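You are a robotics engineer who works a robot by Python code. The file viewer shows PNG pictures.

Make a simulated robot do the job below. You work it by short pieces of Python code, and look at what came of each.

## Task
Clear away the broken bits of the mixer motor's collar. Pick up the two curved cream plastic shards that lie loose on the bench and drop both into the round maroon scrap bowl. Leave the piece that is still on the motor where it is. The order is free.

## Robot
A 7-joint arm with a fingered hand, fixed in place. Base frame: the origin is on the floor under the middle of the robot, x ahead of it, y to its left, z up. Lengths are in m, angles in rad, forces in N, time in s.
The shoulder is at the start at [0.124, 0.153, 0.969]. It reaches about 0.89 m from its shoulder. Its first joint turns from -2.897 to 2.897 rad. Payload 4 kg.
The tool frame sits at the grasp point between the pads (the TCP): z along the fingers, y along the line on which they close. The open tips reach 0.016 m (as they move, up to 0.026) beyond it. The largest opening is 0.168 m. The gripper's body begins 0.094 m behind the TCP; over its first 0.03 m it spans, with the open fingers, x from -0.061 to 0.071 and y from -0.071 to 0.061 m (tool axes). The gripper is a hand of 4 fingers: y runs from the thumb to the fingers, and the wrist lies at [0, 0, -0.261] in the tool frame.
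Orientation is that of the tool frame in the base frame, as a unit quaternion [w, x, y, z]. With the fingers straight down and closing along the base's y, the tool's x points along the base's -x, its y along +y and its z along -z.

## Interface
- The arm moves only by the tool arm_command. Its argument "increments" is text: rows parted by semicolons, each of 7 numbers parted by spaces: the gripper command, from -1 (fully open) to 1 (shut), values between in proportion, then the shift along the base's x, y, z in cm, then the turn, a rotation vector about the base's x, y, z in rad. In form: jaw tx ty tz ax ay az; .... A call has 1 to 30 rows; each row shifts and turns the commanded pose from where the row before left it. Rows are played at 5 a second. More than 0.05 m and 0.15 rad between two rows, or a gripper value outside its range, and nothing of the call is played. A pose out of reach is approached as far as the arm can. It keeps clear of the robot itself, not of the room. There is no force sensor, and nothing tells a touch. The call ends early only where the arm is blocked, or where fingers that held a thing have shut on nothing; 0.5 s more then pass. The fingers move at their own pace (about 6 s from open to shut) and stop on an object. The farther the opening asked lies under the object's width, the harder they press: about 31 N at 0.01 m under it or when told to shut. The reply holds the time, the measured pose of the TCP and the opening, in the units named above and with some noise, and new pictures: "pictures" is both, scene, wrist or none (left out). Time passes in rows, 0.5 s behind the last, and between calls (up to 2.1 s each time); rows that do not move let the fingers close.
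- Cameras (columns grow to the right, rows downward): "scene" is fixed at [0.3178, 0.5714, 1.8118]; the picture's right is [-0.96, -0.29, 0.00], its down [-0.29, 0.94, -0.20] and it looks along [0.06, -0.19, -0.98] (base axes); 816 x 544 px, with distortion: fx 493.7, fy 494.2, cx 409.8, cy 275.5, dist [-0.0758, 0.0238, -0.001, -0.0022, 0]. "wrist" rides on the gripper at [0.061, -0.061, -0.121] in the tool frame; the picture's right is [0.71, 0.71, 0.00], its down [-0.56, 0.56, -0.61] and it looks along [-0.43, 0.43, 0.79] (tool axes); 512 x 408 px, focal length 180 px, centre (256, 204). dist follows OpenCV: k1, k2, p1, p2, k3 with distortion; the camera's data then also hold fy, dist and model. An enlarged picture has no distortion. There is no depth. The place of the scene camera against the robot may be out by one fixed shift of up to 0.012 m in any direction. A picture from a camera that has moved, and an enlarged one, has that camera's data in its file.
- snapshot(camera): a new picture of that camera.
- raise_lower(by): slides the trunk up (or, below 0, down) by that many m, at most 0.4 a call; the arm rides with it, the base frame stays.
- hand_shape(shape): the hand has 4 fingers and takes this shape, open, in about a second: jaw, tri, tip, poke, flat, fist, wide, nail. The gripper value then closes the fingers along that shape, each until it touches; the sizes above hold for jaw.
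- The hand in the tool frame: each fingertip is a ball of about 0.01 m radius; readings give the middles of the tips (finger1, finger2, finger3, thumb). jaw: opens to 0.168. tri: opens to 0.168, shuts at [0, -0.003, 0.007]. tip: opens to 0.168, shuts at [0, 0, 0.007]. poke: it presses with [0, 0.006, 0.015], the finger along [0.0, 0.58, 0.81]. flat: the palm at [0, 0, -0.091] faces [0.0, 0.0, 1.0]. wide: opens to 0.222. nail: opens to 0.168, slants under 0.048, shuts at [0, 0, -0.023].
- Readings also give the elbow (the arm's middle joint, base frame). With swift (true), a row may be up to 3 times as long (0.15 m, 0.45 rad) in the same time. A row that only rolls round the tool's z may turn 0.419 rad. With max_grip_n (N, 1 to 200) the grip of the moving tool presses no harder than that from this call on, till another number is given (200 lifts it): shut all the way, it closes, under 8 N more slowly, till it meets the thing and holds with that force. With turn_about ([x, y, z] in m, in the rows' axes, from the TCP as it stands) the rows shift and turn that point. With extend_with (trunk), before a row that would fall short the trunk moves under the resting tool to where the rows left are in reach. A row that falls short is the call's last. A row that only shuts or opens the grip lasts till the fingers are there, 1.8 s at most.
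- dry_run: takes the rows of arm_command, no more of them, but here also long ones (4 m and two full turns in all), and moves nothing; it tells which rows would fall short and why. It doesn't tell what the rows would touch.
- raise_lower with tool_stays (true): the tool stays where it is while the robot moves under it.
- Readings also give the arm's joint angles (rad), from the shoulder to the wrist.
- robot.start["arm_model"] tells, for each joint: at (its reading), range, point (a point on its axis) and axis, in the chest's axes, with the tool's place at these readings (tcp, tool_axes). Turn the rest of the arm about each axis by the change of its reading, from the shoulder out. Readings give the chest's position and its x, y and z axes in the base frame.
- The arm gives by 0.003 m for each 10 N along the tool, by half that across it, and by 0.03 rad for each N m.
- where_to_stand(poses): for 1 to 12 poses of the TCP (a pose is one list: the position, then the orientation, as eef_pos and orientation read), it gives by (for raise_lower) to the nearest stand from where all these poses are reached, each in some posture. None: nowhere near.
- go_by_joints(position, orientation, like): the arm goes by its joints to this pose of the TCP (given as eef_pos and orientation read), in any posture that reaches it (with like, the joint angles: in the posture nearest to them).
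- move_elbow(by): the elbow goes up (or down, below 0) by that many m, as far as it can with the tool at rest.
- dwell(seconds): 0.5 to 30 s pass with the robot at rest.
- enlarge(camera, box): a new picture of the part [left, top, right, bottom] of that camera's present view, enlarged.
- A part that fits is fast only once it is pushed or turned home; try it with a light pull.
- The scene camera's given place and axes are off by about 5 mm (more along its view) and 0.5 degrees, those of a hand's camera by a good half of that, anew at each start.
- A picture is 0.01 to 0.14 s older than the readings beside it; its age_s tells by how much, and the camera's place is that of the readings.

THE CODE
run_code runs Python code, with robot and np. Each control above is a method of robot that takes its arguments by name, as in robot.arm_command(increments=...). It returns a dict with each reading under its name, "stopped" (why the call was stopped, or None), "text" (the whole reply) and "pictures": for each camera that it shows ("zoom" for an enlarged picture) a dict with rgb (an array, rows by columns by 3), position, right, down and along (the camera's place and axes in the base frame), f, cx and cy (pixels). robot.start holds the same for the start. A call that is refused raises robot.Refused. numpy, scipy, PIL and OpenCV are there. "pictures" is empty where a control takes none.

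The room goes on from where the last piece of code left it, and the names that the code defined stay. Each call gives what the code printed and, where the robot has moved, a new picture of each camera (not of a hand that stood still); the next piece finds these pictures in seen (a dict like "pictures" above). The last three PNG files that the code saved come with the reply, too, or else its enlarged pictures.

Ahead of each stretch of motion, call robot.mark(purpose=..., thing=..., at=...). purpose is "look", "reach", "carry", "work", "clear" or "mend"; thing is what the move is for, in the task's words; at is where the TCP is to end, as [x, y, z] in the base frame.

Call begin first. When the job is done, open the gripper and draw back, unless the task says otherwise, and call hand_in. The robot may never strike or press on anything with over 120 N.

Request:
begin()

```text
The code runs in /workdir/runs/start0.
clock: 0.0
eef_pos: [0.2015, 0.4559, 1.1112]
orientation: [0.0, 0.0, 1.0, 0.0]
finger_gap: 0.1677
shape: jaw
fingertips: [[0.0928, 0.0001, 0.007], [-0.0002, 0.0935, 0.0068], [-0.0927, 0.0004, 0.0069], [-0.0001, -0.0926, 0.0071]]
joint angles: [-1.176, -0.141, -0.021, 1.504, 0.002, 1.658, -0.255]
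elbow: [0.1329, 0.183, 1.3124]
trunk travel left (down, up): [-0.533, 0.057]
chest position: [0.0005, 0.0003, 1.0484]
chest axes: [[1.0, 0.0004, 0.0], [-0.0004, 1.0, -0.0002], [0.0, 0.0002, 1.0]]
at 0 s; pictures: scene, wrist
```

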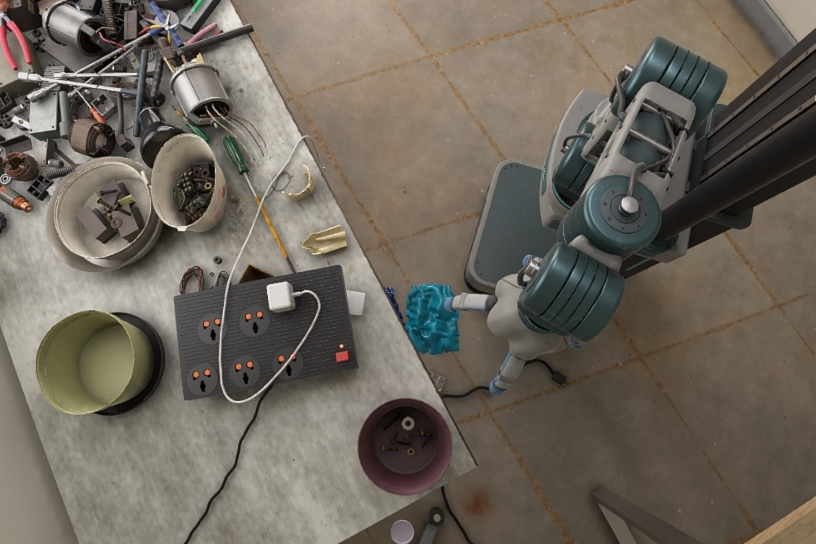

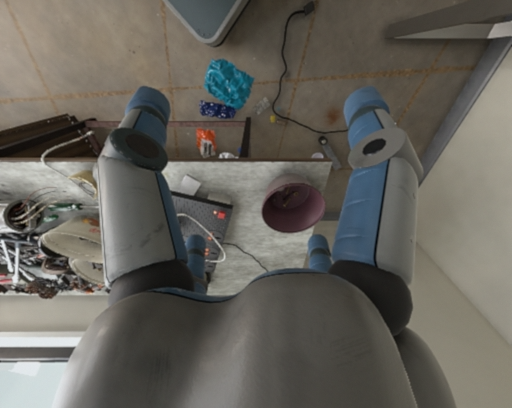

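```python
print(robot.start.keys())
for k,v in robot.start.items():
    if k not in('pictures',): print(k,v)
for c,p in robot.start['pictures'].items():
    print(c,{k:v for k,v in p.items() if k!='rgb'})
z1=robot.enlarge(camera='scene',box=[250,140,386,276])
z2=robot.enlarge(camera='scene',box=[140,20,380,260])
z3=robot.enlarge(camera='scene',box=[335,375,485,525])
for z in (z1,z2,z3):
    print({k:(v if k!='rgb' else v.shape) for k,v in z['pictures']['zoom'].items()})
```

```text
dict_keys(['stopped', 'text', 'clock', 'eef_pos', 'orientation', 'finger_gap', 'shape', 'fingertips', 'joint angles', 'elbow', 'trunk travel left (down, up)', 'chest position', 'chest axes', 'pictures', 'arm_model'])
stopped None
text clock: 0.0
eef_pos: [0.2015, 0.4559, 1.1112]
orientation: [0.0, 0.0, 1.0, 0.0]
finger_gap: 0.1677
shape: jaw
fingertips: [[0.0928, 0.0001, 0.007], [-0.0002, 0.0935, 0.0068], [-0.0927, 0.0004, 0.0069], [-0.0001, -0.0926, 0.0071]]
joint angles: [-1.176, -0.141, -0.021, 1.504, 0.002, 1.658, -0.255]
elbow: [0.1329, 0.183, 1.3124]
trunk travel left (down, up): [-0.533, 0.057]
chest position: [0.0005, 0.0003, 1.0484]
chest axes: [[1.0, 0.0004, 0.0], [-0.0004, 1.0, -0.0002], [0.0, 0.0002, 1.0]]
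clock 0.0
eef_pos [0.2015, 0.4559, 1.1112]
orientation [0.0, 0.0, 1.0, 0.0]
finger_gap 0.1677
shape jaw
fingertips [[0.0928, 0.0001, 0.007], [-0.0002, 0.0935, 0.0068], [-0.0927, 0.0004, 0.0069], [-0.0001, -0.0926, 0.0071]]
joint angles [-1.176, -0.141, -0.021, 1.504, 0.002, 1.658, -0.255]
elbow [0.1329, 0.183, 1.3124]
trunk travel left (down, up) [-0.533, 0.057]
chest position [0.0005, 0.0003, 1.0484]
chest axes [[1.0, 0.0004, 0.0], [-0.0004, 1.0, -0.0002], [0.0, 0.0002, 1.0]]
arm_model {'at': [-1.1767, -0.14102, -0.02077, 1.50465, 0.00087, 1.65771, -0.25447], 'range': [[-2.86234, 2.86234], [-2.35619, 2.35619], [-1.46608, 2.05949], [0.03491, 2.56563], [-1.46608, 1.46608], [-2.00713, 2.00713], [-3.00197, 3.00197]], 'point': [[0.06, -0.0002, -0.1597], [0.1238, 0.1531, -0.0797], [0.1238, 0.1531, 0.0001], [0.1314, 0.1825, 0.2631], [0.1834, 0.3835, 0.3173], [0.2021, 0.4557, 0.3238], [0.2021, 0.4557, 0.2538]], 'axis': [[0.0, 0.0002, -1.0], [0.0, 0.0002, -1.0], [-0.9681, 0.2504, 0.0001], [-0.9681, 0.2504, 0.0001], [0.0217, 0.0843, -0.9962], [-0.9679, 0.2513, 0.0002], [-0.0001, 0.0003, -1.0]], 'slides': [False, False, False, False, False, False, False], 'tcp': [0.2021, 0.4558, 0.063], 'tool_axes': [[-1.0, -0.0005, 0.0001], [-0.0005, 1.0, 0.0003], [-0.0001, 0.0003, -1.0]]}
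scene {'position': array([0.3178, 0.5714, 1.8118]), 'right': array([-0.9561, -0.2932,  0.    ]), 'down': array([-0.2874,  0.9374, -0.1967]), 'along': array([ 0.0577, -0.1881, -0.9805]), 'f': 493.7, 'cx': 409.8, 'cy': 275.5, 'fy': 494.2, 'dist': array([-0.0758,  0.0238, -0.001 , -0.0022,  0.    ]), 'model': 'radial', 'age_s': 0.114}
wrist {'position': array([0.1406, 0.3939, 1.2322]), 'right': array([-0.7078,  0.7064,  0.0014]), 'down': array([0.5581, 0.558 , 0.6141]), 'along': array([ 0.433 ,  0.4354, -0.7893]), 'f': 179.6, 'cx': 256.0, 'cy': 204.0, 'age_s': 0.114}
{'position': array([0.3178, 0.5714, 1.8118]), 'right': array([-0.9561, -0.2932,  0.    ]), 'down': array([-0.2874,  0.9374, -0.1967]), 'along': array([ 0.0577, -0.1881, -0.9805]), 'f': 1948.2, 'cx': 773.3, 'cy': 539.7, 'age_s': 0.114, 'rgb': (542, 816, 3)}
{'position': array([0.3178, 0.5714, 1.8118]), 'right': array([-0.9561, -0.2932,  0.    ]), 'down': array([-0.2874,  0.9374, -0.1967]), 'along': array([ 0.0577, -0.1881, -0.9805]), 'f': 1077.1, 'cx': 744.3, 'cy': 575.6, 'age_s': 0.114, 'rgb': (542, 816, 3)}
{'position': array([0.3178, 0.5714, 1.8118]), 'right': array([-0.9561, -0.2932,  0.    ]), 'down': array([-0.2874,  0.9374, -0.1967]), 'along': array([ 0.0577, -0.1881, -0.9805]), 'f': 1723.6, 'cx': 405.9, 'cy': -348.3, 'age_s': 0.114, 'rgb': (542, 816, 3)}
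at 0 s; pictures: 002_zoom.png, 003_zoom.png, 004_zoom.png
```

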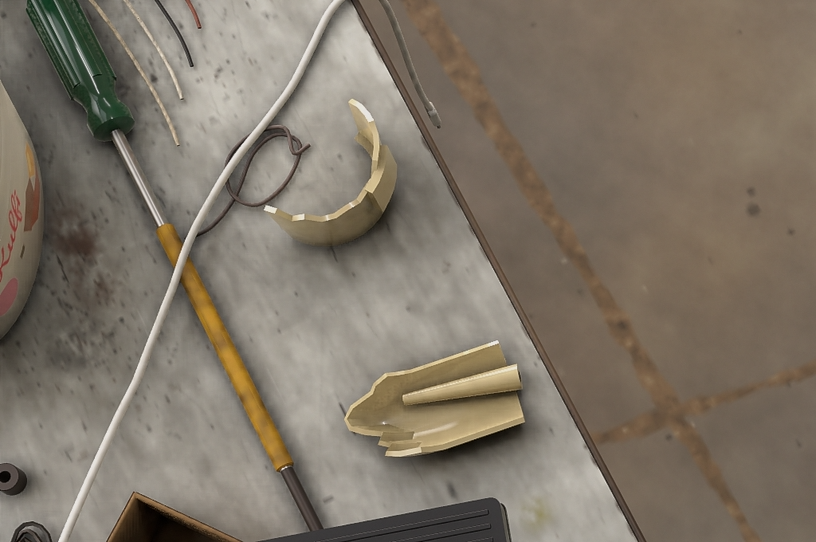

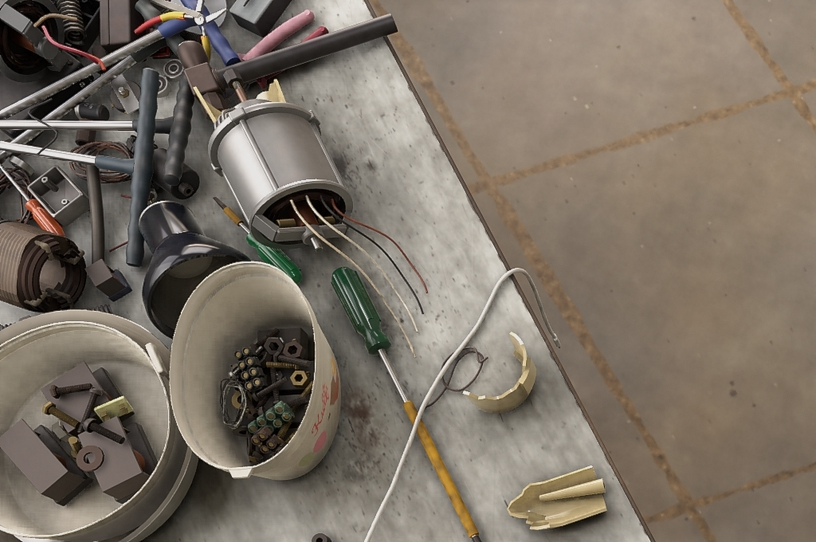

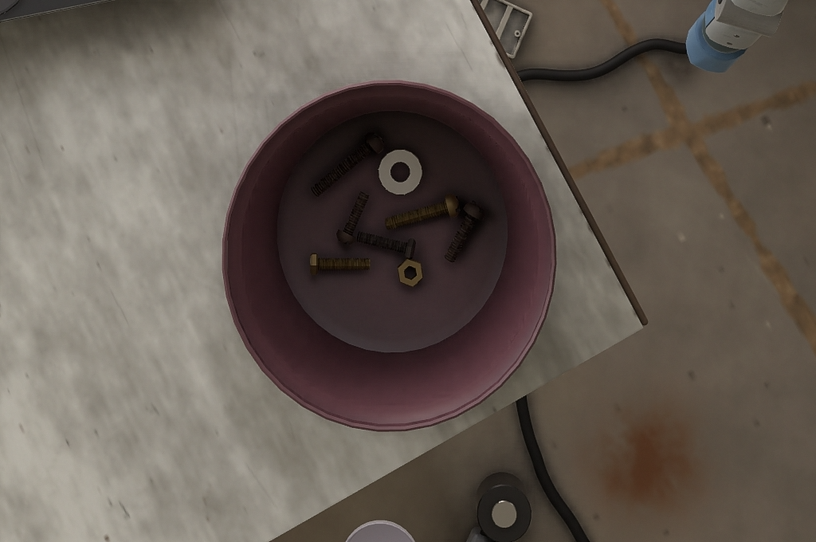

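```python
import cv2
from PIL import Image
def ray(p,u,v):
    if 'dist' in p and p.get('dist') is not None:
        K=np.array([[p['f'],0,p['cx']],[0,p.get('fy',p['f']),p['cy']],[0,0,1]])
        x,y=cv2.undistortPoints(np.array([[[u,v]]],float),K,np.array(p['dist']))[0,0]
    else:
        x,y=(u-p['cx'])/p['f'],(v-p['cy'])/p['f']
    d=np.array(p['along'])+x*np.array(p['right'])+y*np.array(p['down'])
    return np.array(p['position']),d/np.linalg.norm(d)
def onz(p,u,v,z):
    o,d=ray(p,u,v); return o+d*(z-o[2])/d[2]
def tri(*obs):
    A=np.zeros((3,3));b=np.zeros(3);rs=[]
    for p,u,v in obs:
        o,d=ray(p,u,v);M=np.eye(3)-np.outer(d,d);A+=M;b+=M@o;rs.append((o,M))
    X=np.linalg.solve(A,b)
    return X,[float(np.linalg.norm(M@(X-o))) for o,M in rs]
def proj(p,X):
    X=np.atleast_2d(X)-np.array(p['position'])
    c=np.stack([X@np.array(p['right']),X@np.array(p['down']),X@np.array(p['along'])],1)
    if 'dist' in p and p.get('dist') is not None:
        K=np.array([[p['f'],0,p['cx']],[0,p.get('fy',p['f']),p['cy']],[0,0,1]])
        return cv2.projectPoints(c,np.zeros(3),np.zeros(3),K,np.array(p['dist']))[0][:,0]
    return np.stack([p['cx']+p['f']*c[:,0]/c[:,2],p['cy']+p['f']*c[:,1]/c[:,2]],1)
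S0=robot.start['pictures']['scene'];W0=robot.start['pictures']['wrist']
Z1,Z2,Z3=[z['pictures']['zoom'] for z in (z1,z2,z3)]
w1=robot.enlarge(camera='wrist',box=[245,140,355,240])['pictures']['zoom']
w2=robot.enlarge(camera='wrist',box=[150,145,260,265])['pictures']['zoom']
w3=robot.enlarge(camera='wrist',box=[0,120,130,240])['pictures']['zoom']
```

```text
at 0 s; pictures: 005_zoom.png, 006_zoom.png, 007_zoom.png
```

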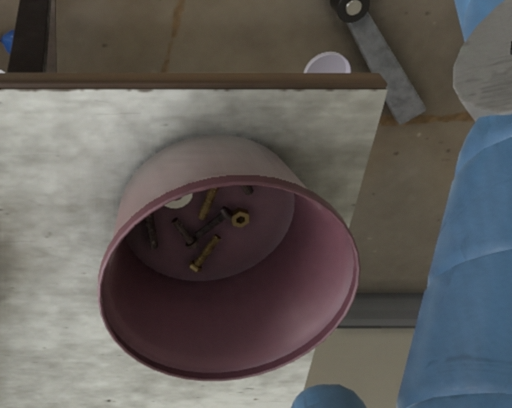

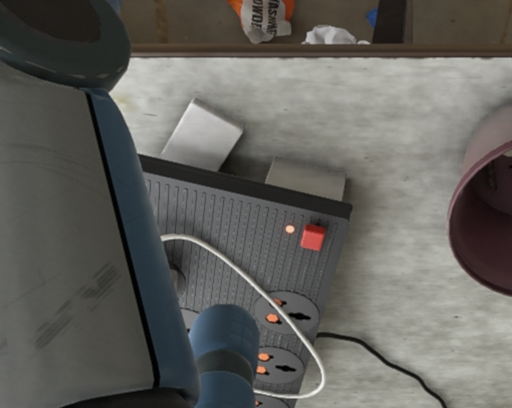

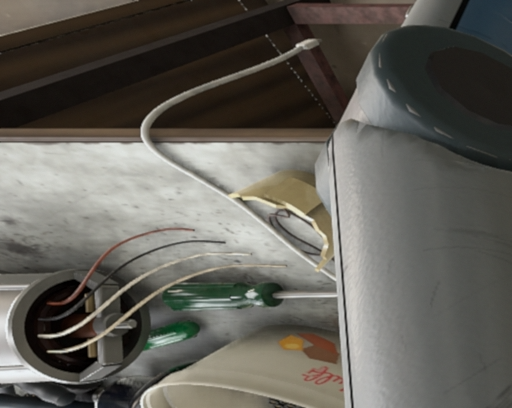

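```python
print('corner',tri((Z3,642,324),(w1,386,90)))
print('nut',tri((Z3,410,273),(w1,240,219)))
print('bolt head',tri((Z3,314,264),(w1,195,268)))
print('red wire end',tri((Z1,199,27),(w3,194,230)))
print('black wire end',tri((Z1,192,66),(w3,225,242)))
print('tip A',tri((Z1,352,100),(w3,232,195)))
print('tip B',tri((Z1,267,208),(w3,319,270)))
print('driver neck',tri((Z1,116,132),(w3,279,295)))
print('lamp',tri((S0,341,346),(w2,290,229)))
A=robot.enlarge(camera='scene',box=[262,150,334,214])['pictures']['zoom']
B=robot.enlarge(camera='scene',box=[290,208,362,272])['pictures']['zoom']
w4=robot.enlarge(camera='wrist',box=[40,150,110,206])['pictures']['zoom']
```

```text
corner (array([0.13739715, 0.70713299, 0.75228717]), [0.005587212343825159, 0.005587212343825162])
nut (array([0.27453631, 0.71710392, 0.76236812]), [0.005702809575894528, 0.005702809575894555])
bolt head (array([0.32892565, 0.7278027 , 0.76605854]), [0.0056953099957866606, 0.005695309995786794])
red wire end (array([0.78709377, 0.17547478, 0.76221282]), [0.0021029498041884795, 0.002102949804188527])
black wire end (array([0.78271533, 0.19890664, 0.76189653]), [0.0025121893185198105, 0.0025121893185198205])
tip A (array([0.67354817, 0.20669839, 0.80068118]), [0.0014111902227274247, 0.0014111902227275275])
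tip B (array([0.6936225 , 0.28237444, 0.81012853]), [0.001778612037759508, 0.0017786120377594656])
driver neck (array([0.80631445, 0.2535132 , 0.7702952 ]), [0.0014381799346870866, 0.0014381799346869805])
lamp (array([0.46586865, 0.55545204, 0.83045748]), [0.003833340902357066, 0.0038333409023567446])
at 0 s; pictures: 008_zoom.png, 009_zoom.png, 010_zoom.png
```

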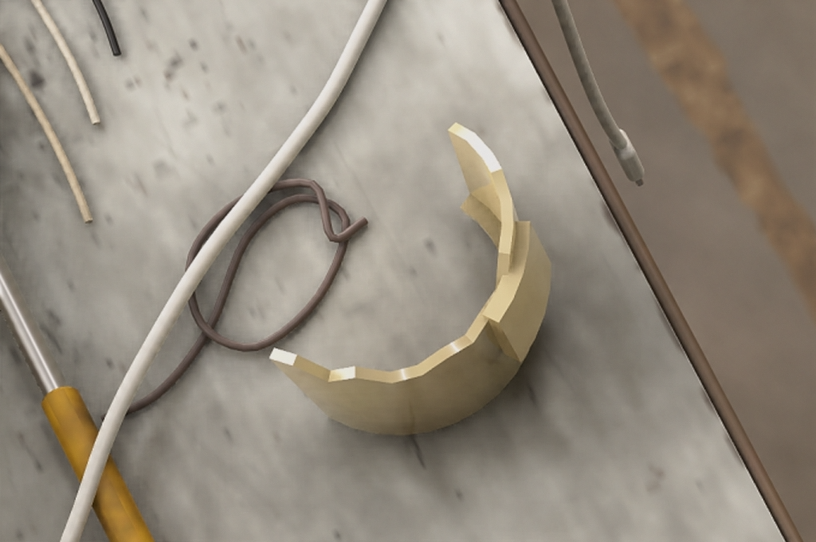

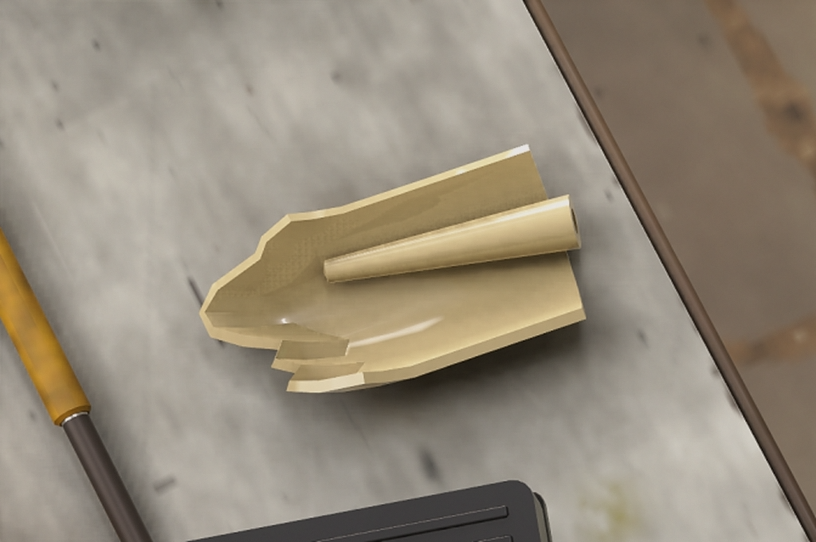

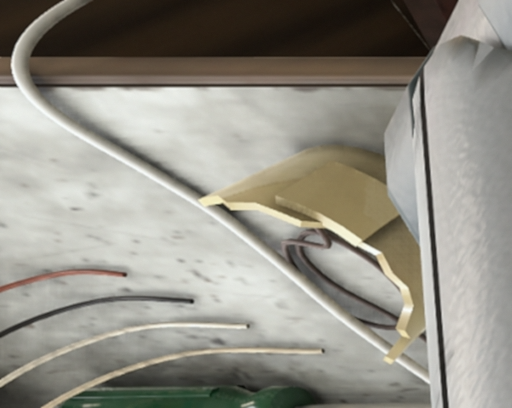

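```python
np.set_printoptions(precision=4,suppress=True)
zt=0.757
def plan(p,z,x0,x1,y0,y1,res=0.0005,name=None,grid=0.02):
    xs=np.arange(x0,x1,res);ys=np.arange(y1,y0,-res)
    X,Y=np.meshgrid(xs,ys)
    uv=proj(p,np.stack([X.ravel(),Y.ravel(),np.full(X.size,z)],1)).astype(np.float32)
    im=cv2.remap(np.ascontiguousarray(p['rgb']),uv[:,0].reshape(X.shape),uv[:,1].reshape(X.shape),cv2.INTER_CUBIC)
    ov=im.copy()
    for x in np.arange(np.ceil(x0/grid)*grid,x1,grid):
        c=int((x-x0)/res);cv2.line(ov,(c,0),(c,im.shape[0]),(0,255,255),1);cv2.putText(im,'%.2f'%x,(c+1,12),0,0.35,(255,0,0));cv2.putText(ov,'%.2f'%x,(c+1,12),0,0.35,(255,0,0))
    for y in np.arange(np.ceil(y0/grid)*grid,y1,grid):
        r=int((y1-y)/res);cv2.line(ov,(0,r),(im.shape[1],r),(0,255,255),1);cv2.putText(im,'%.2f'%y,(0,r-2),0,0.35,(255,0,0));cv2.putText(ov,'%.2f'%y,(0,r-2),0,0.35,(255,0,0))
    im=cv2.addWeighted(im,0.75,ov,0.25,0)
    if name: Image.fromarray(im).save(name)
    return im
Z5=robot.enlarge(camera='scene',box=[215,130,385,320])['pictures']['zoom']
plan(Z5,zt,0.48,0.84,0.14,0.52,0.0004,'plan.png')
print('C tips',tri((A,455,127),(w4,203,202)),tri((A,274,354),(w4,389,361)))
print('C pts',tri((A,525,222),(w4,277,198)),tri((A,490,316),(w4,360,242)),tri((A,345,373),(w4,404,320)))
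for u,v in [(410,435),(340,425),(470,415),(520,365),(550,290)]: print('C base',onz(A,u,v,zt))
for u,v in [(527,148),(585,319),(200,315),(290,215),(288,390),(365,382),(575,222)]: print('B',(u,v),onz(B,u,v,zt+0.005),onz(B,u,v,zt+0.02))
# bowl rim
rs=[(223,262),(555,255),(390,81),(388,431),(270,135),(508,135),(272,381),(506,379)]
rw=[(100,290),(358,270),(230,175),(215,379),(140,208),(320,203),(130,352),(320,340)]
def circ(P):
    P=np.array(P)[:,:2];M=np.c_[2*P,np.ones(len(P))];s=np.linalg.lstsq(M,(P**2).sum(1),rcond=None)[0];r=np.sqrt(s[2]+s[0]**2+s[1]**2);return s[:2],r,np.std(np.linalg.norm(P-s[:2],axis=1))
for z in (0.82,0.84,0.85,0.86,0.87,0.88):
    print(z,circ([onz(Z3,*q,z) for q in rs]),circ([onz(w1,*q,z) for q in rw]))
print('board corner',tri((S0,358,367),(w2,351,217)))
print('edge',[onz(S0,*q,zt) for q in [(477,465),(345,217),(232,0)]])
```

```text
C tips (array([0.6727, 0.2075, 0.8032]), [0.0018213353315606016, 0.0018213353315606477]) (array([0.6937, 0.2822, 0.8112]), [0.002356379134765096, 0.0023563791347650815])
C pts (array([0.6446, 0.2289, 0.8087]), [0.001983490642424511, 0.0019834906424245156]) (array([0.6452, 0.2556, 0.8077]), [0.0019032464981155767, 0.001903246498115559]) (array([0.6774, 0.2787, 0.8033]), [0.003099456611016583, 0.003099456611016413])
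C base [0.6709 0.2801 0.757 ]
C base [0.6899 0.283  0.757 ]
C base [0.6573 0.27   0.757 ]
C base [0.6491 0.2526 0.757 ]
C base [0.6484 0.2299 0.757 ]
B (527, 148) [0.5607 0.3072 0.762 ] [0.5572 0.311  0.777 ]
B (585, 319) [0.5314 0.3467 0.762 ] [0.5284 0.3499 0.777 ]
B (200, 315) [0.6275 0.375  0.762 ] [0.6231 0.3778 0.777 ]
B (290, 215) [0.6141 0.3426 0.762 ] [0.6098 0.3459 0.777 ]
B (288, 390) [0.599  0.3873 0.762 ] [0.595  0.3899 0.777 ]
B (365, 382) [0.5806 0.3794 0.762 ] [0.5769 0.3821 0.777 ]
B (575, 222) [0.5422 0.3226 0.762 ] [0.539  0.3262 0.777 ]
0.82 (array([0.2866, 0.7054]), np.float64(0.09114993614673739), np.float64(0.0002311604511982666)) (array([0.307 , 0.7166]), np.float64(0.09493738422145344), np.float64(0.0018865129210004735))
0.84 (array([0.2872, 0.7027]), np.float64(0.08931186524238552), np.float64(0.00022649901842553994)) (array([0.299, 0.701]), np.float64(0.09033100944117631), np.float64(0.001794979057778696))
0.85 (array([0.2875, 0.7014]), np.float64(0.0883928297902083), np.float64(0.00022416830203920133)) (array([0.2949, 0.6931]), np.float64(0.08802782205104327), np.float64(0.0017492121261678186))
0.86 (array([0.2878, 0.7   ]), np.float64(0.08747379433803977), np.float64(0.0002218375856528444)) (array([0.2909, 0.6853]), np.float64(0.08572463466090374), np.float64(0.0017034451945569533))
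0.87 (array([0.2881, 0.6987]), np.float64(0.08655475888585909), np.float64(0.00021950686926648405)) (array([0.2868, 0.6775]), np.float64(0.08342144727076783), np.float64(0.0016576782629460802))
0.88 (array([0.2885, 0.6973]), np.float64(0.08563572343368593), np.float64(0.0002171761528801529)) (array([0.2828, 0.6697]), np.float64(0.08111825988063448), np.float64(0.001611911331335184))
board corner (array([0.4213, 0.5852, 0.8265]), [0.0032414305993895354, 0.0032414305993894213])
edge [array([0.1318, 0.707 , 0.757 ]), array([0.5574, 0.2841, 0.757 ]), array([ 1.017 , -0.1781,  0.757 ])]
at 0 s; pictures: plan.png
```

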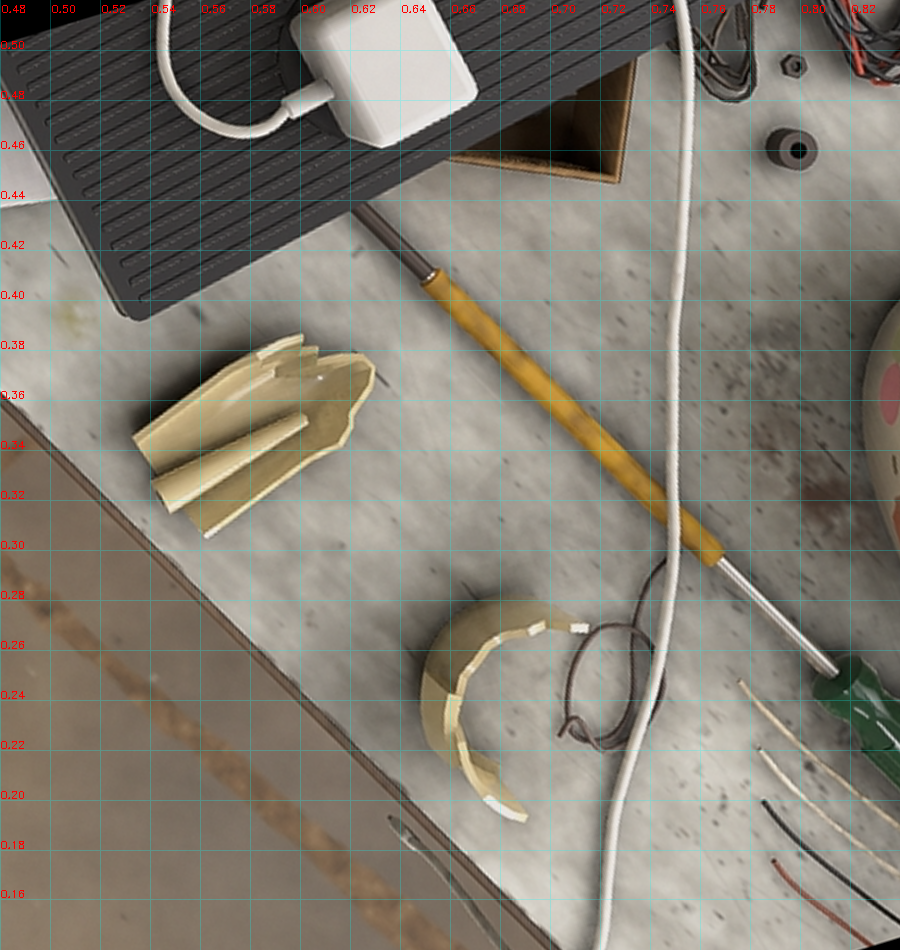

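```python
from scipy.spatial.transform import Rotation as Rot
from scipy.interpolate import CubicSpline, PchipInterpolator
R0=Rot.from_quat([0,1,0,0])
def Ryaw(deg): return Rot.from_euler('z',deg,degrees=True)*R0
def Rof(r):
    w,x,y,z=r['orientation'];return Rot.from_quat([x,y,z,w])
def gv(op): return float(np.clip(1-2*op/0.168,-1,1))
last=robot.start
def bez(P,t):
    P=[np.array(p,float) for p in P]
    while len(P)>1: P=[a*(1-t)+b*t for a,b in zip(P[:-1],P[1:])]
    return P[0]
def mkrows(ctrl,Ra,Rb,n,g,turn=(0,1)):
    ts=np.linspace(0,1,400);C=np.array([bez(ctrl,t) for t in ts])
    L=np.r_[0,np.cumsum(np.linalg.norm(np.diff(C,axis=0),axis=1))]
    u=np.linspace(0,1,n+1);s=(1-np.cos(np.pi*u))/2
    P=np.stack([np.interp(s*L[-1],L,C[:,k]) for k in range(3)],1)
    rv=(Rb*Ra.inv()).as_rotvec();a=np.clip((s-turn[0])/(turn[1]-turn[0]),0,1)
    G=g if hasattr(g,'__len__') else [g]*n
    rows=[[G[i],*(100*(P[i+1]-P[i])),*(rv*(a[i+1]-a[i]))] for i in range(n)]
    return rows,P
def txt(rows): return '; '.join(' '.join('%.4f'%v for v in r) for r in rows)
p0=np.array(last['eef_pos'])
hB=np.array([0.574,0.348,0.885])
rows,P=mkrows([p0,[0.45,0.34,1.08],[0.574,0.348,1.0],hB],Rof(last),Ryaw(33),18,gv(0.072))
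print(np.linalg.norm(np.diff(P,axis=0),axis=1).max())
print(robot.dry_run(increments=txt(rows+[[0,0,0,-10.5,0,0,0],[0,0,0,15,0,0,0],[0,-28.5,35,0,0,0,0],[0,0,0,-8,0,0,0],[0,0,0,8,0,0,0],[0,36,-44.5,0,0,0,0.57],[0,0,0,-14,0,0,0]]))['text'])
h=robot.enlarge(camera='scene',box=[430,250,600,410])
```

```text
0.04258396473932149
would fall short: row 21, 22, 23, 24 (row 21: the arm can't take that pose from this posture; short by 0.064 m and 0.0 rad; another posture of the arm reaches the last pose; with extend_with the robot looks for a place from which the rows are in reach)
fingertips at the last pose, as now bent (base frame): [[0.611, 0.168, 0.784], [0.565, 0.291, 0.784], [0.688, 0.338, 0.784], [0.734, 0.215, 0.784]]
at 0 s; pictures: scene, wrist, 013_zoom.png
```

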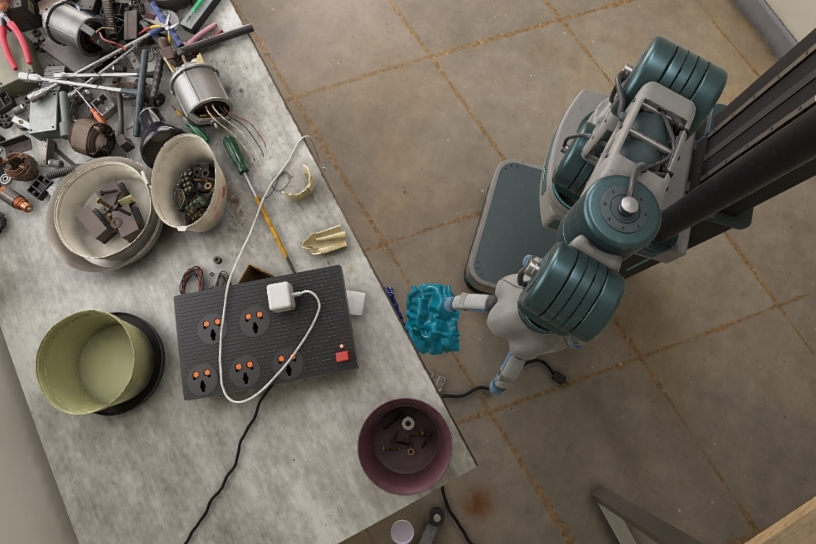

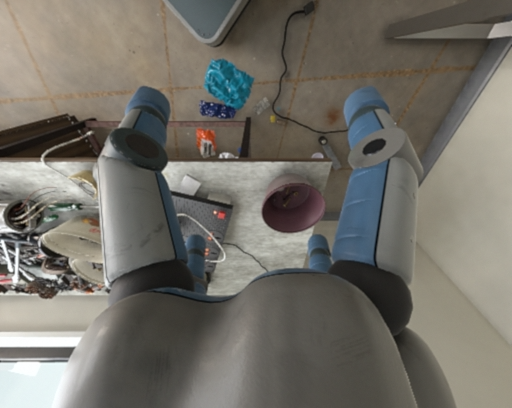

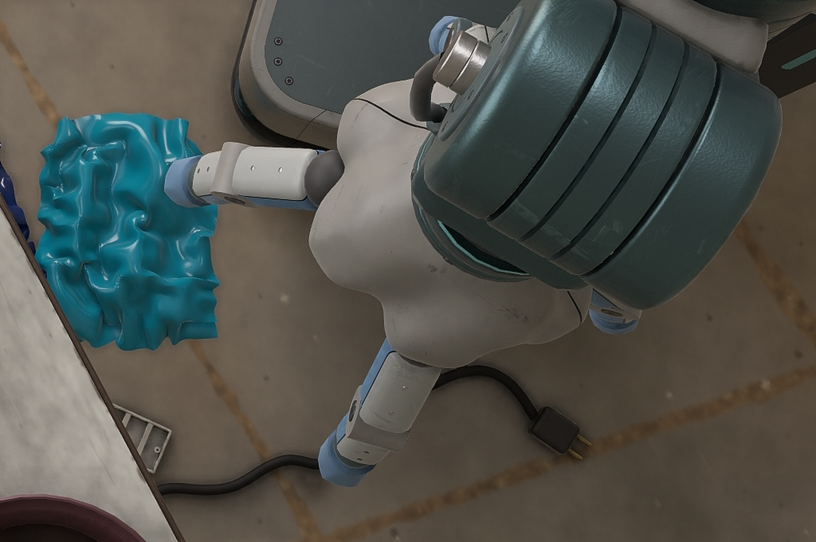

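```python
def q_of(R):
    x,y,z,w=R.as_quat();return [w,x,y,z]
def seq(wps,start=None):
    r=start or last
    p=np.array(r['eef_pos']);R=Rof(r);rows=[]
    for (q,Rq,n) in wps:
        q=np.array(q,float);rv=(Rq*R.inv()).as_rotvec()
        rows+=[[0,*(100*(q-p)/n),*(rv/n)]]*n;p=q;R=Rq
    return robot.dry_run(increments=txt(rows))['text']
print(robot.where_to_stand(poses=[[0.574,0.348,0.78,*q_of(Ryaw(33))],[0.29,0.70,0.93,*q_of(Ryaw(33))],[0.29,0.70,0.85,*q_of(Ryaw(33))],[0.65,0.255,0.79,*q_of(Ryaw(66))],[0.65,0.255,0.92,*q_of(Ryaw(66))]])['text'])
print(seq([([0.574,0.348,0.885],Ryaw(33),4),([0.574,0.348,0.78],Ryaw(33),1),([0.574,0.348,0.93],Ryaw(33),1),([0.29,0.70,0.93],Ryaw(33),10),([0.29,0.70,0.85],Ryaw(33),1),([0.29,0.70,0.93],Ryaw(33),1),([0.65,0.255,0.93],Ryaw(66),10),([0.65,0.255,0.79],Ryaw(66),1)]))
print(seq([([0.29,0.70,0.93],Ryaw(33),10),([0.29,0.70,0.85],Ryaw(33),1)]))
print(seq([([0.65,0.255,0.93],Ryaw(66),10),([0.65,0.255,0.79],Ryaw(66),1)]))
```

```text
by: None
would fall short: row 15, 16, 17, 18, 19 (row 15: the arm can't take that pose from this posture; short by 0.024 m and 0.0 rad; another posture of the arm reaches the last pose; with extend_with the robot looks for a place from which the rows are in reach)
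fingertips at the last pose, as now bent (base frame): [[0.613, 0.17, 0.783], [0.566, 0.293, 0.783], [0.688, 0.34, 0.783], [0.735, 0.217, 0.783]]
would fall short: row 9, 10, 11 (row 9: the arm can't take that pose from this posture; short by 0.022 m and 0.035 rad; no clear posture reaches the last pose from here; it does with the tool turned by [0.227, 0.14, 0.0] rad about the base axes; with extend_with the robot looks for a place from which the rows are in reach)
fingertips at the last pose, as now bent (base frame): [[0.212, 0.649, 0.844], [0.239, 0.778, 0.844], [0.368, 0.751, 0.844], [0.341, 0.622, 0.844]]
every row is in reach
fingertips at the last pose, as now bent (base frame): [[0.613, 0.17, 0.784], [0.566, 0.293, 0.784], [0.689, 0.34, 0.784], [0.736, 0.217, 0.784]]
at 0 s; pictures: scene, wrist
```

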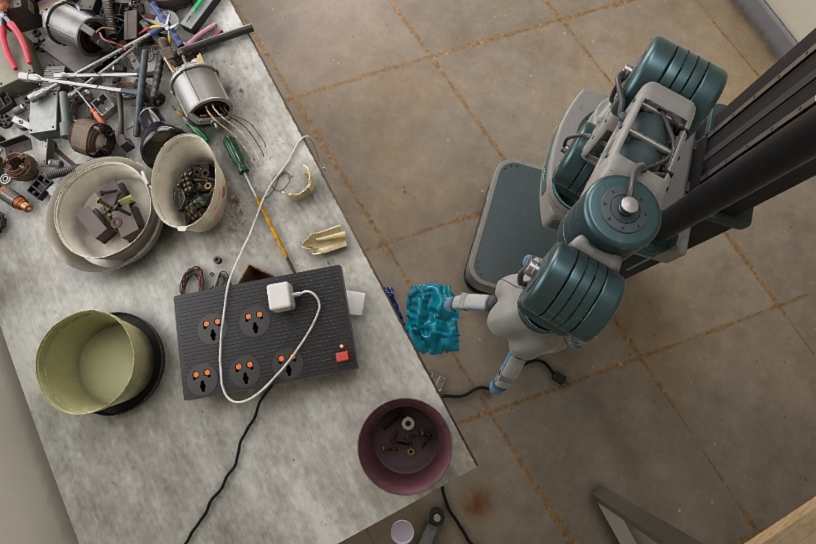

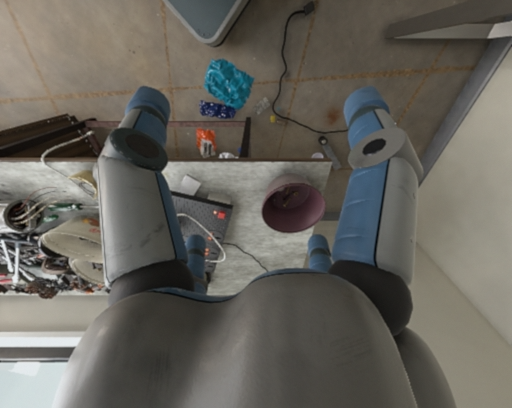

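```python
def Rbowl(yaw,t=0.3):
    ax=np.array([np.cos(np.radians(yaw)),np.sin(np.radians(yaw)),0]);return Rot.from_rotvec(ax*t)*Ryaw(yaw)
t=seq([([0.574,0.348,0.885],Ryaw(33),4),([0.574,0.348,0.78],Ryaw(33),1),([0.574,0.348,0.93],Ryaw(33),1),([0.29,0.695,0.93],Rbowl(0),10),([0.29,0.695,0.85],Rbowl(0),1),([0.29,0.695,0.93],Rbowl(0),1),([0.65,0.255,0.93],Ryaw(66),10),([0.65,0.255,0.79],Ryaw(66),1)])
print(t)
if t.startswith('every row'):
    robot.mark(purpose='reach',thing='curved cream plastic shard lying on the bench',at=[0.574,0.348,0.785])
    last=robot.hand_shape(shape='tip');print(last['text'])
    rows,P=mkrows([last['eef_pos'],[0.45,0.34,1.08],[0.574,0.348,1.0],hB],Rof(last),Ryaw(33),18,gv(0.072))
    last=robot.arm_command(increments=txt(rows));print(last['text'])
```

```text
every row is in reach
fingertips at the last pose, as now bent (base frame): [[0.613, 0.17, 0.783], [0.566, 0.293, 0.783], [0.688, 0.34, 0.783], [0.735, 0.217, 0.783]]
clock: 0.9
eef_pos: [0.2017, 0.4558, 1.1112]
orientation: [0.0, 0.0, 1.0, 0.0]
finger_gap: 0.1677
shape: tip
fingertips: [[0.1214, 0.0005, -0.0105], [-0.0002, 0.0935, 0.0068], [-0.1214, 0.0001, -0.01], [-0.0001, -0.0926, 0.0071]]
joint angles: [-1.176, -0.141, -0.021, 1.504, 0.002, 1.658, -0.255]
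elbow: [0.1329, 0.183, 1.3124]
trunk travel left (down, up): [-0.533, 0.057]
chest position: [0.0005, 0.0003, 1.0484]
chest axes: [[1.0, -0.0001, 0.0], [0.0001, 1.0, -0.0002], [0.0, 0.0002, 1.0]]
clock: 5.0
eef_pos: [0.5742, 0.3469, 0.8877]
orientation: [-0.002, -0.284, 0.959, -0.001]
finger_gap: 0.0714
shape: tip
fingertips: [[0.1249, 0.0, -0.014], [0.0, 0.0451, 0.0075], [-0.1253, -0.0001, -0.0127], [0.0006, -0.0455, 0.007]]
joint angles: [-0.494, -0.138, 0.63, 1.391, 0.003, 1.124, -1.515]
elbow: [0.355, 0.1869, 1.2412]
joints allow a turn about the tool's z of: [4.712, -1.571]
trunk travel left (down, up): [-0.533, 0.057]
chest position: [0.0005, 0.0003, 1.0484]
chest axes: [[1.0, 0.0, 0.0], [0.0, 1.0, -0.0002], [0.0, 0.0002, 1.0]]
at 5 s; pictures: scene, wrist
```

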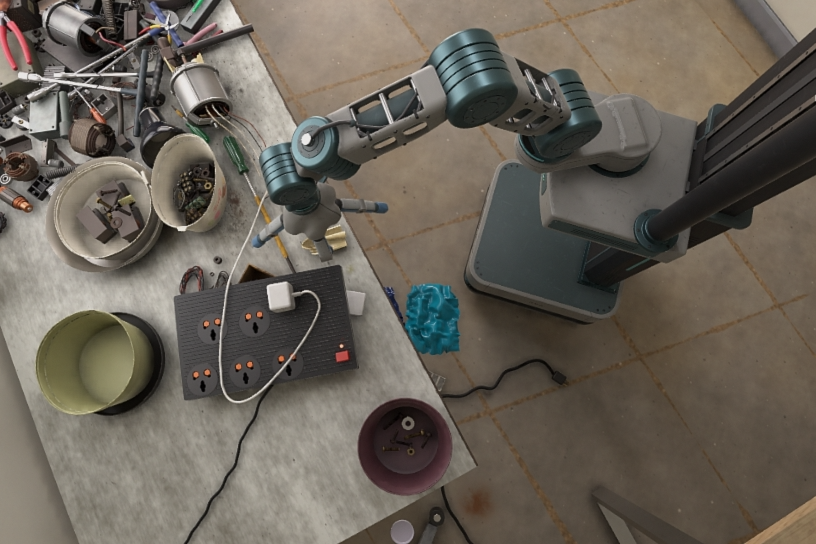

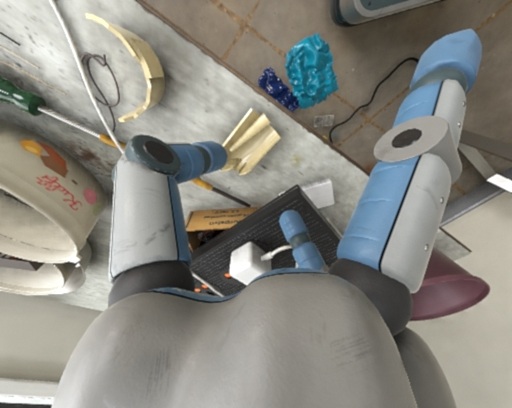

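```python
W1=seen['wrist'];S1=seen['scene']
r=robot.enlarge(camera='wrist',box=[205,95,305,185]);wb=r['pictures']['zoom'];print(r['text']);now=r
wc=robot.enlarge(camera='wrist',box=[170,165,350,300])['pictures']['zoom']
sh=robot.enlarge(camera='scene',box=[240,170,400,290])['pictures']['zoom']
print({k:v for k,v in W1.items() if k!='rgb'})
```

```text
4.53 times; it has an f, cx and cy of its own
{'position': array([0.5562, 0.2624, 1.0073]), 'right': array([-0.9781,  0.208 ,  0.0009]), 'down': array([0.1651, 0.7738, 0.6116]), 'along': array([ 0.1266,  0.5984, -0.7912]), 'f': 179.6, 'cx': 256.0, 'cy': 204.0, 'age_s': 0.099}
at 5 s; pictures: 024_zoom.png, 025_zoom.png, 026_zoom.png
```

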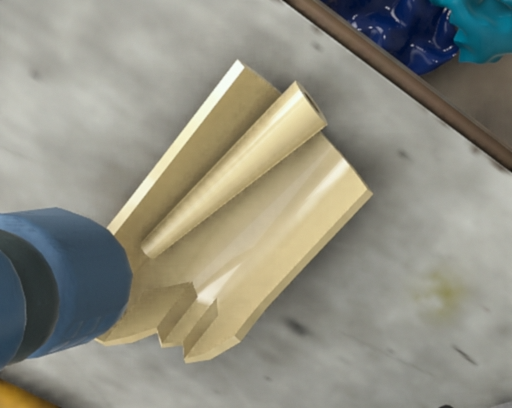

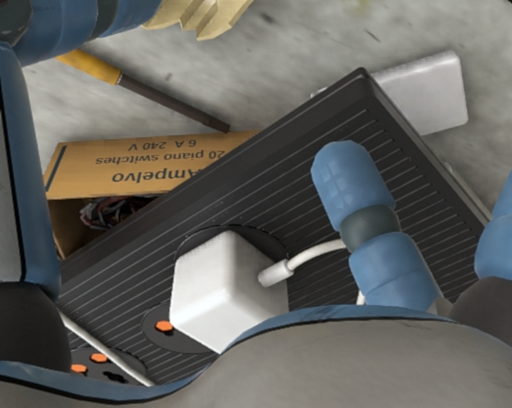

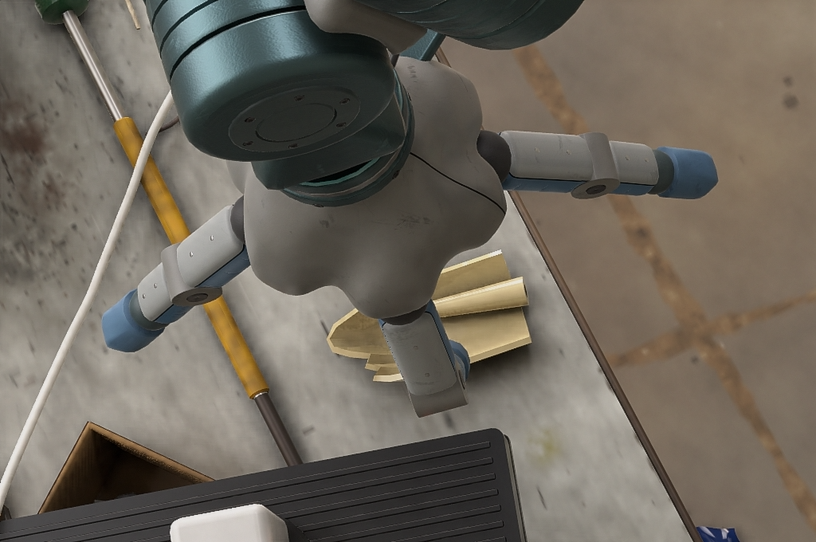

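```python
sn=robot.snapshot(camera='wrist');print(sn['text'])
Wc=sn['pictures']['wrist'];print({k:v for k,v in Wc.items() if k!='rgb'})
Rt=Rof(last);pt=np.array(last['eef_pos'])
camT=Rof(robot.start).inv().apply(W0['position']-np.array(robot.start['eef_pos']));print('camT',camT)
print('tcp from cam',W1['position']-Rt.apply(camT))
pt=W1['position']-Rt.apply(camT)
def intool(p,u,v,axis,val):
    o,d=ray(p,u,v);o=Rt.inv().apply(o-pt);d=Rt.inv().apply(d);return o+d*(val-o[axis])/d[axis]
print('thumb knuckle',intool(W1,152,153,0,0.012),'outer',intool(W1,126,145,0,0.012),'tip',intool(W1,212,157,0,0),'dip',intool(W1,198,160,0,0))
print('f1 knuckle',intool(W1,406,138,1,-0.012),'tip',intool(W1,455,55,1,0))
print('proj tips scene',proj(sh,pt+Rt.apply(np.array(last['fingertips']))))
print('proj tips wrist',proj(W1,pt+Rt.apply(np.array(last['fingertips']))),proj(wc,pt+Rt.apply(np.array(last['fingertips'][1]))),proj(wb,pt+Rt.apply(np.array(last['fingertips'][3]))))
for n,a,b in [('c1',(527,145),(238,60)),('c2',(585,320),(373,194)),('boss top',(569,196),(296,82)),('boss end',(326,270),(146,253)),('tooth1',(287,391),(186,362)),('tooth2',(272,367),(162,347)),('t3',(365,384),(240,342))]:
    print(n,tri((B,*a),(wb,*b)))
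print('board corner',tri((sh,501,432),(wc,366,78)))
print('sleeve end',tri((sh,260,394),(wc,118,77)))
print('spot',tri((B,430,465),(wb,297,326)),tri((B,608,510),(wb,442,296)))
print('box corner',tri((sh,88,422),(wc,46,196)))
wa=robot.enlarge(camera='wrist',box=[60,0,200,135])['pictures']['zoom']
```

```text
taken
{'position': array([0.5562, 0.2624, 1.0073]), 'right': array([-0.9781,  0.208 ,  0.0009]), 'down': array([0.1651, 0.7738, 0.6116]), 'along': array([ 0.1266,  0.5984, -0.7912]), 'f': 179.6, 'cx': 256.0, 'cy': 204.0, 'age_s': 0.099}
camT [ 0.0609 -0.062  -0.121 ]
tcp from cam [0.5731 0.3472 0.886 ]
thumb knuckle [ 0.012  -0.0716 -0.0525] outer [ 0.012  -0.0787 -0.0577] tip [ 0.     -0.047   0.0039] dip [ 0.     -0.0541 -0.0126]
f1 knuckle [ 0.0829 -0.012  -0.059 ] tip [ 0.1276  0.     -0.014 ]
proj tips scene [[678.6295 157.5844]
 [432.7017 344.2297]
 [115.0255 312.1446]
 [384.3374 153.2871]]
proj tips wrist [[448.1789  60.2553]
 [289.8687 219.2433]
 [174.5311 270.656 ]
 [214.8959 156.1034]] [[340.9636 166.2705]] [[ 74.1353 276.9384]]
c1 (array([0.5683, 0.3033, 0.7447]), [0.003579770145627058, 0.0035797701456270685])
c2 (array([0.536 , 0.3464, 0.7532]), [0.003181694425318921, 0.0031816944253189104])
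boss top (array([0.5533, 0.3129, 0.742 ]), [0.0033133655295147692, 0.0033133655295146105])
boss end (array([0.6083, 0.3516, 0.7499]), [0.00474537313301986, 0.004745373133019928])
tooth1 (array([0.6042, 0.3874, 0.7602]), [0.0044228175541413265, 0.004422817554141353])
tooth2 (array([0.6111, 0.3818, 0.7571]), [0.004617199495756279, 0.004617199495756196])
t3 (array([0.584 , 0.3811, 0.7654]), [0.004361296582669271, 0.004361296582669291])
board corner (array([0.525 , 0.4015, 0.8032]), [0.0023112611936590088, 0.0023112611936589567])
sleeve end (array([0.6587, 0.4074, 0.7498]), [0.0048694648714288965, 0.0048694648714289615])
spot (array([0.5667, 0.3923, 0.7385]), [0.003966610899558682, 0.003966610899559055]) (array([0.5163, 0.3907, 0.7403]), [0.0029061875934201045, 0.0029061875934201435])
box corner (array([0.7138, 0.4513, 0.7956]), [0.001659634858189716, 0.0016596348581896956])
at 5 s; pictures: 028_zoom.png
```

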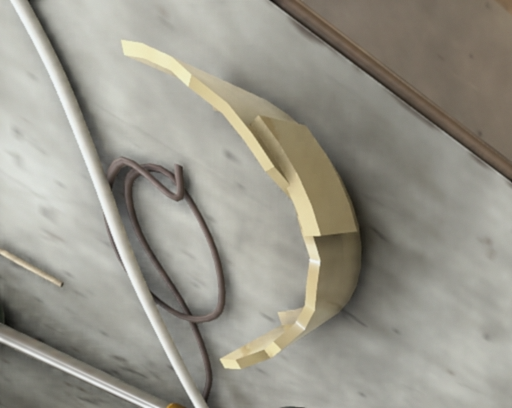

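```python
from scipy.optimize import least_squares
pose={'W0':(np.array(robot.start['eef_pos']),Rof(robot.start)),'W1':(pt,Rt)}
for p in (W0,w1,w2,w3,w4): p['tag']='W0'
for p in (W1,wb,wc,wa): p['tag']='W1'
for p in (S0,S1,Z1,Z2,Z3,Z5,A,B,sh): p['tag']='S'
def cor(p,x=None):
    x=XC if x is None else x
    q=dict(p)
    if p['tag']=='S':
        R=Rot.from_rotvec(x[3:6]);q['position']=p['position']+x[:3]
    else:
        Rr=pose[p['tag']][1];R=Rot.from_rotvec(Rr.apply(x[9:12]));q['position']=p['position']+Rr.apply(x[6:9])
    for k in('right','down','along'): q[k]=R.apply(p[k])
    return q
OB={'corner':[(Z3,642,324),(w1,386,90)],'nut':[(Z3,410,273),(w1,240,219)],'bolt':[(Z3,314,264),(w1,195,268)],
'red':[(Z1,199,27),(w4,125,274)],'black':[(A,118,54),(w4,193,301)],'wh1':[(A,96,123),(w4,247,326)],'wh2':[(A,88,221),(w4,324,351),(wa,62,285)],
'tipA':[(A,455,124),(w4,201,202),(wa,122,42)],'tipB':[(A,272,354),(w4,389,362),(wa,222,362)],
'Cp1':[(A,529,222),(w4,277,198),(wa,259,116)],'Cp2':[(A,498,321),(wa,316,236)],'Cp3':[(A,521,362),(wa,357,232)],
'wireend':[(A,366,221),(wa,179,165),(w4,283,243)],
'lamp':[(S0,341,346),(w2,290,229)],
'c1':[(B,527,145),(wb,238,60)],'c2':[(B,585,320),(wb,373,194)],'boss':[(B,569,196),(wb,296,82)],'bossend':[(B,326,270),(wb,146,253)],
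't1':[(B,287,391),(wb,186,362)],'t2':[(B,272,367),(wb,162,347)],'t3':[(B,365,384),(wb,240,342)],
'board':[(sh,501,432),(wc,366,78)],'sleeve':[(sh,260,394),(wc,118,77)],'spot1':[(B,430,465),(wb,297,326)],'spot2':[(B,608,510),(wb,442,296)],'box':[(sh,88,422),(wc,46,196)]}
ft=pt+Rt.apply(np.array(last['fingertips']))
KN=[(sh,697,174,ft[0],0.002),(sh,122,330,ft[2],0.002),(wc,347,176,ft[1],0.002),(W1,212,157,ft[3],0.002),(W1,451,58,ft[0],0.003)]
def res(x):
    out=[x[:3]/0.008,x[3:6]/0.006,x[6:9]/0.0025,x[9:12]/0.004]
    cache={}
    def C(p):
        if id(p) not in cache: cache[id(p)]=cor(p,x)
        return cache[id(p)]
    for n,ob in OB.items():
        o2=[(C(p),u,v) for p,u,v in ob];X,_=tri(*o2)
        for p,u,v in o2:
            o,d=ray(p,u,v);out.append(np.cross(d,X-o)/0.0007)
    for p,u,v,X,s in KN:
        o,d=ray(C(p),u,v);out.append(np.cross(d,X-o)/s)
    zs=[tri(*[(C(p),u,v) for p,u,v in OB[n]])[0][2] for n in FLAT]
    out.append((np.array(zs)-np.mean(zs))/0.0015)
    return np.concatenate(out)
FLAT=['corner','spot1','spot2']
sol=least_squares(res,np.zeros(12),loss='soft_l1',x_scale=0.005);XC=sol.x;print(XC,sol.cost)
PT={}
for n,ob in OB.items():
    PT[n],e=tri(*[(cor(p),u,v) for p,u,v in ob]);print(n,PT[n],np.round(e,4))
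for n in('tipA','tipB','wh2','Cp1','wireend'): print(n,'wrist only',tri(*[o for o in OB[n] if o[0]['tag']!='S']))
```

```text
[ 0.005   0.0003 -0.0037 -0.0055 -0.0046 -0.0015  0.0008 -0.0004  0.0017
  0.0005 -0.0014  0.0006] 32.62331265804084
corner [0.1427 0.7033 0.7514] [0.0001 0.0001]
nut [0.2798 0.7147 0.7582] [0.0001 0.0001]
bolt [0.3345 0.7257 0.7614] [0.0002 0.0002]
red [0.8014 0.1672 0.7515] [0. 0.]
black [0.7963 0.1917 0.7519] [0.0001 0.0001]
wh1 [0.7951 0.2123 0.7517] [0.0002 0.0002]
wh2 [0.787  0.2405 0.7518] [0.0003 0.0005 0.0007]
tipA [0.6859 0.1995 0.7926] [0.0005 0.0003 0.0004]
tipB [0.7069 0.2763 0.8013] [0.0002 0.0002 0.0002]
Cp1 [0.6559 0.2219 0.7988] [0.0003 0.0003 0.0002]
Cp2 [0.6537 0.2507 0.8023] [0.0005 0.0005]
Cp3 [0.6532 0.251  0.7738] [0.0002 0.0002]
wireend [0.7043 0.2227 0.7741] [0.0032 0.0028 0.0028]
lamp [0.4738 0.5537 0.8225] [0.0005 0.0005]
c1 [0.5703 0.3009 0.7619] [0.0002 0.0002]
c2 [0.5397 0.3423 0.7659] [0.0001 0.0001]
boss [0.5561 0.3101 0.7585] [0.0002 0.0002]
bossend [0.6104 0.3478 0.7594] [0.0003 0.0003]
t1 [0.6068 0.383  0.7677] [0. 0.]
t2 [0.6136 0.3775 0.7647] [0.0001 0.0001]
t3 [0.5868 0.3766 0.7738] [0.0002 0.0002]
board [0.5293 0.3963 0.8103] [0.0011 0.0011]
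sleeve [0.6613 0.4032 0.7548] [0. 0.]
spot1 [0.5698 0.3874 0.7482] [0.0001 0.0001]
spot2 [0.5207 0.3856 0.7508] [0.0002 0.0002]
box [0.7169 0.4476 0.7976] [0.0033 0.0033]
tipA wrist only (array([0.6879, 0.1999, 0.7918]), [8.506208474064962e-05, 8.506208474056066e-05])
tipB wrist only (array([0.7086, 0.2771, 0.8009]), [6.695479623402916e-05, 6.695479623394778e-05])
wh2 wrist only (array([0.7895, 0.2412, 0.7506]), [0.0005611010447602583, 0.0005611010447600404])
Cp1 wrist only (array([0.657 , 0.2226, 0.7988]), [0.0001878118249435354, 0.00018781182494352606])
wireend wrist only (array([0.6957, 0.2245, 0.7843]), [9.153929166005125e-05, 9.153929166002456e-05])
at 5 s; pictures: none, as the robot has not moved
```

```python
def crop(p,box,s,name,pts=None):
    l,t,r,b=box;im=cv2.resize(np.ascontiguousarray(p['rgb'][t:b,l:r]),None,fx=s,fy=s,interpolation=cv2.INTER_CUBIC)
    if pts is not None:
        for u,v in pts: cv2.circle(im,(int((u-l+.5)*s),int((v-t+.5)*s)),2,(255,0,0),-1)
    Image.fromarray(im).save(name)
wd=robot.enlarge(camera='wrist',box=[260,165,345,233])['pictures']['zoom'];wd['tag']='W1'
Image.fromarray(cv2.resize((255*(wd['rgb']/255.)**0.55).astype(np.uint8),None,fx=2,fy=2,interpolation=cv2.INTER_CUBIC)).save('a.png')
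crop(wb,(80,40,400,380),3,'b.png')
crop(B,(180,120,600,410),2.5,'c.png')
```

```text
at 5 s; pictures: a.png, b.png, c.png
```

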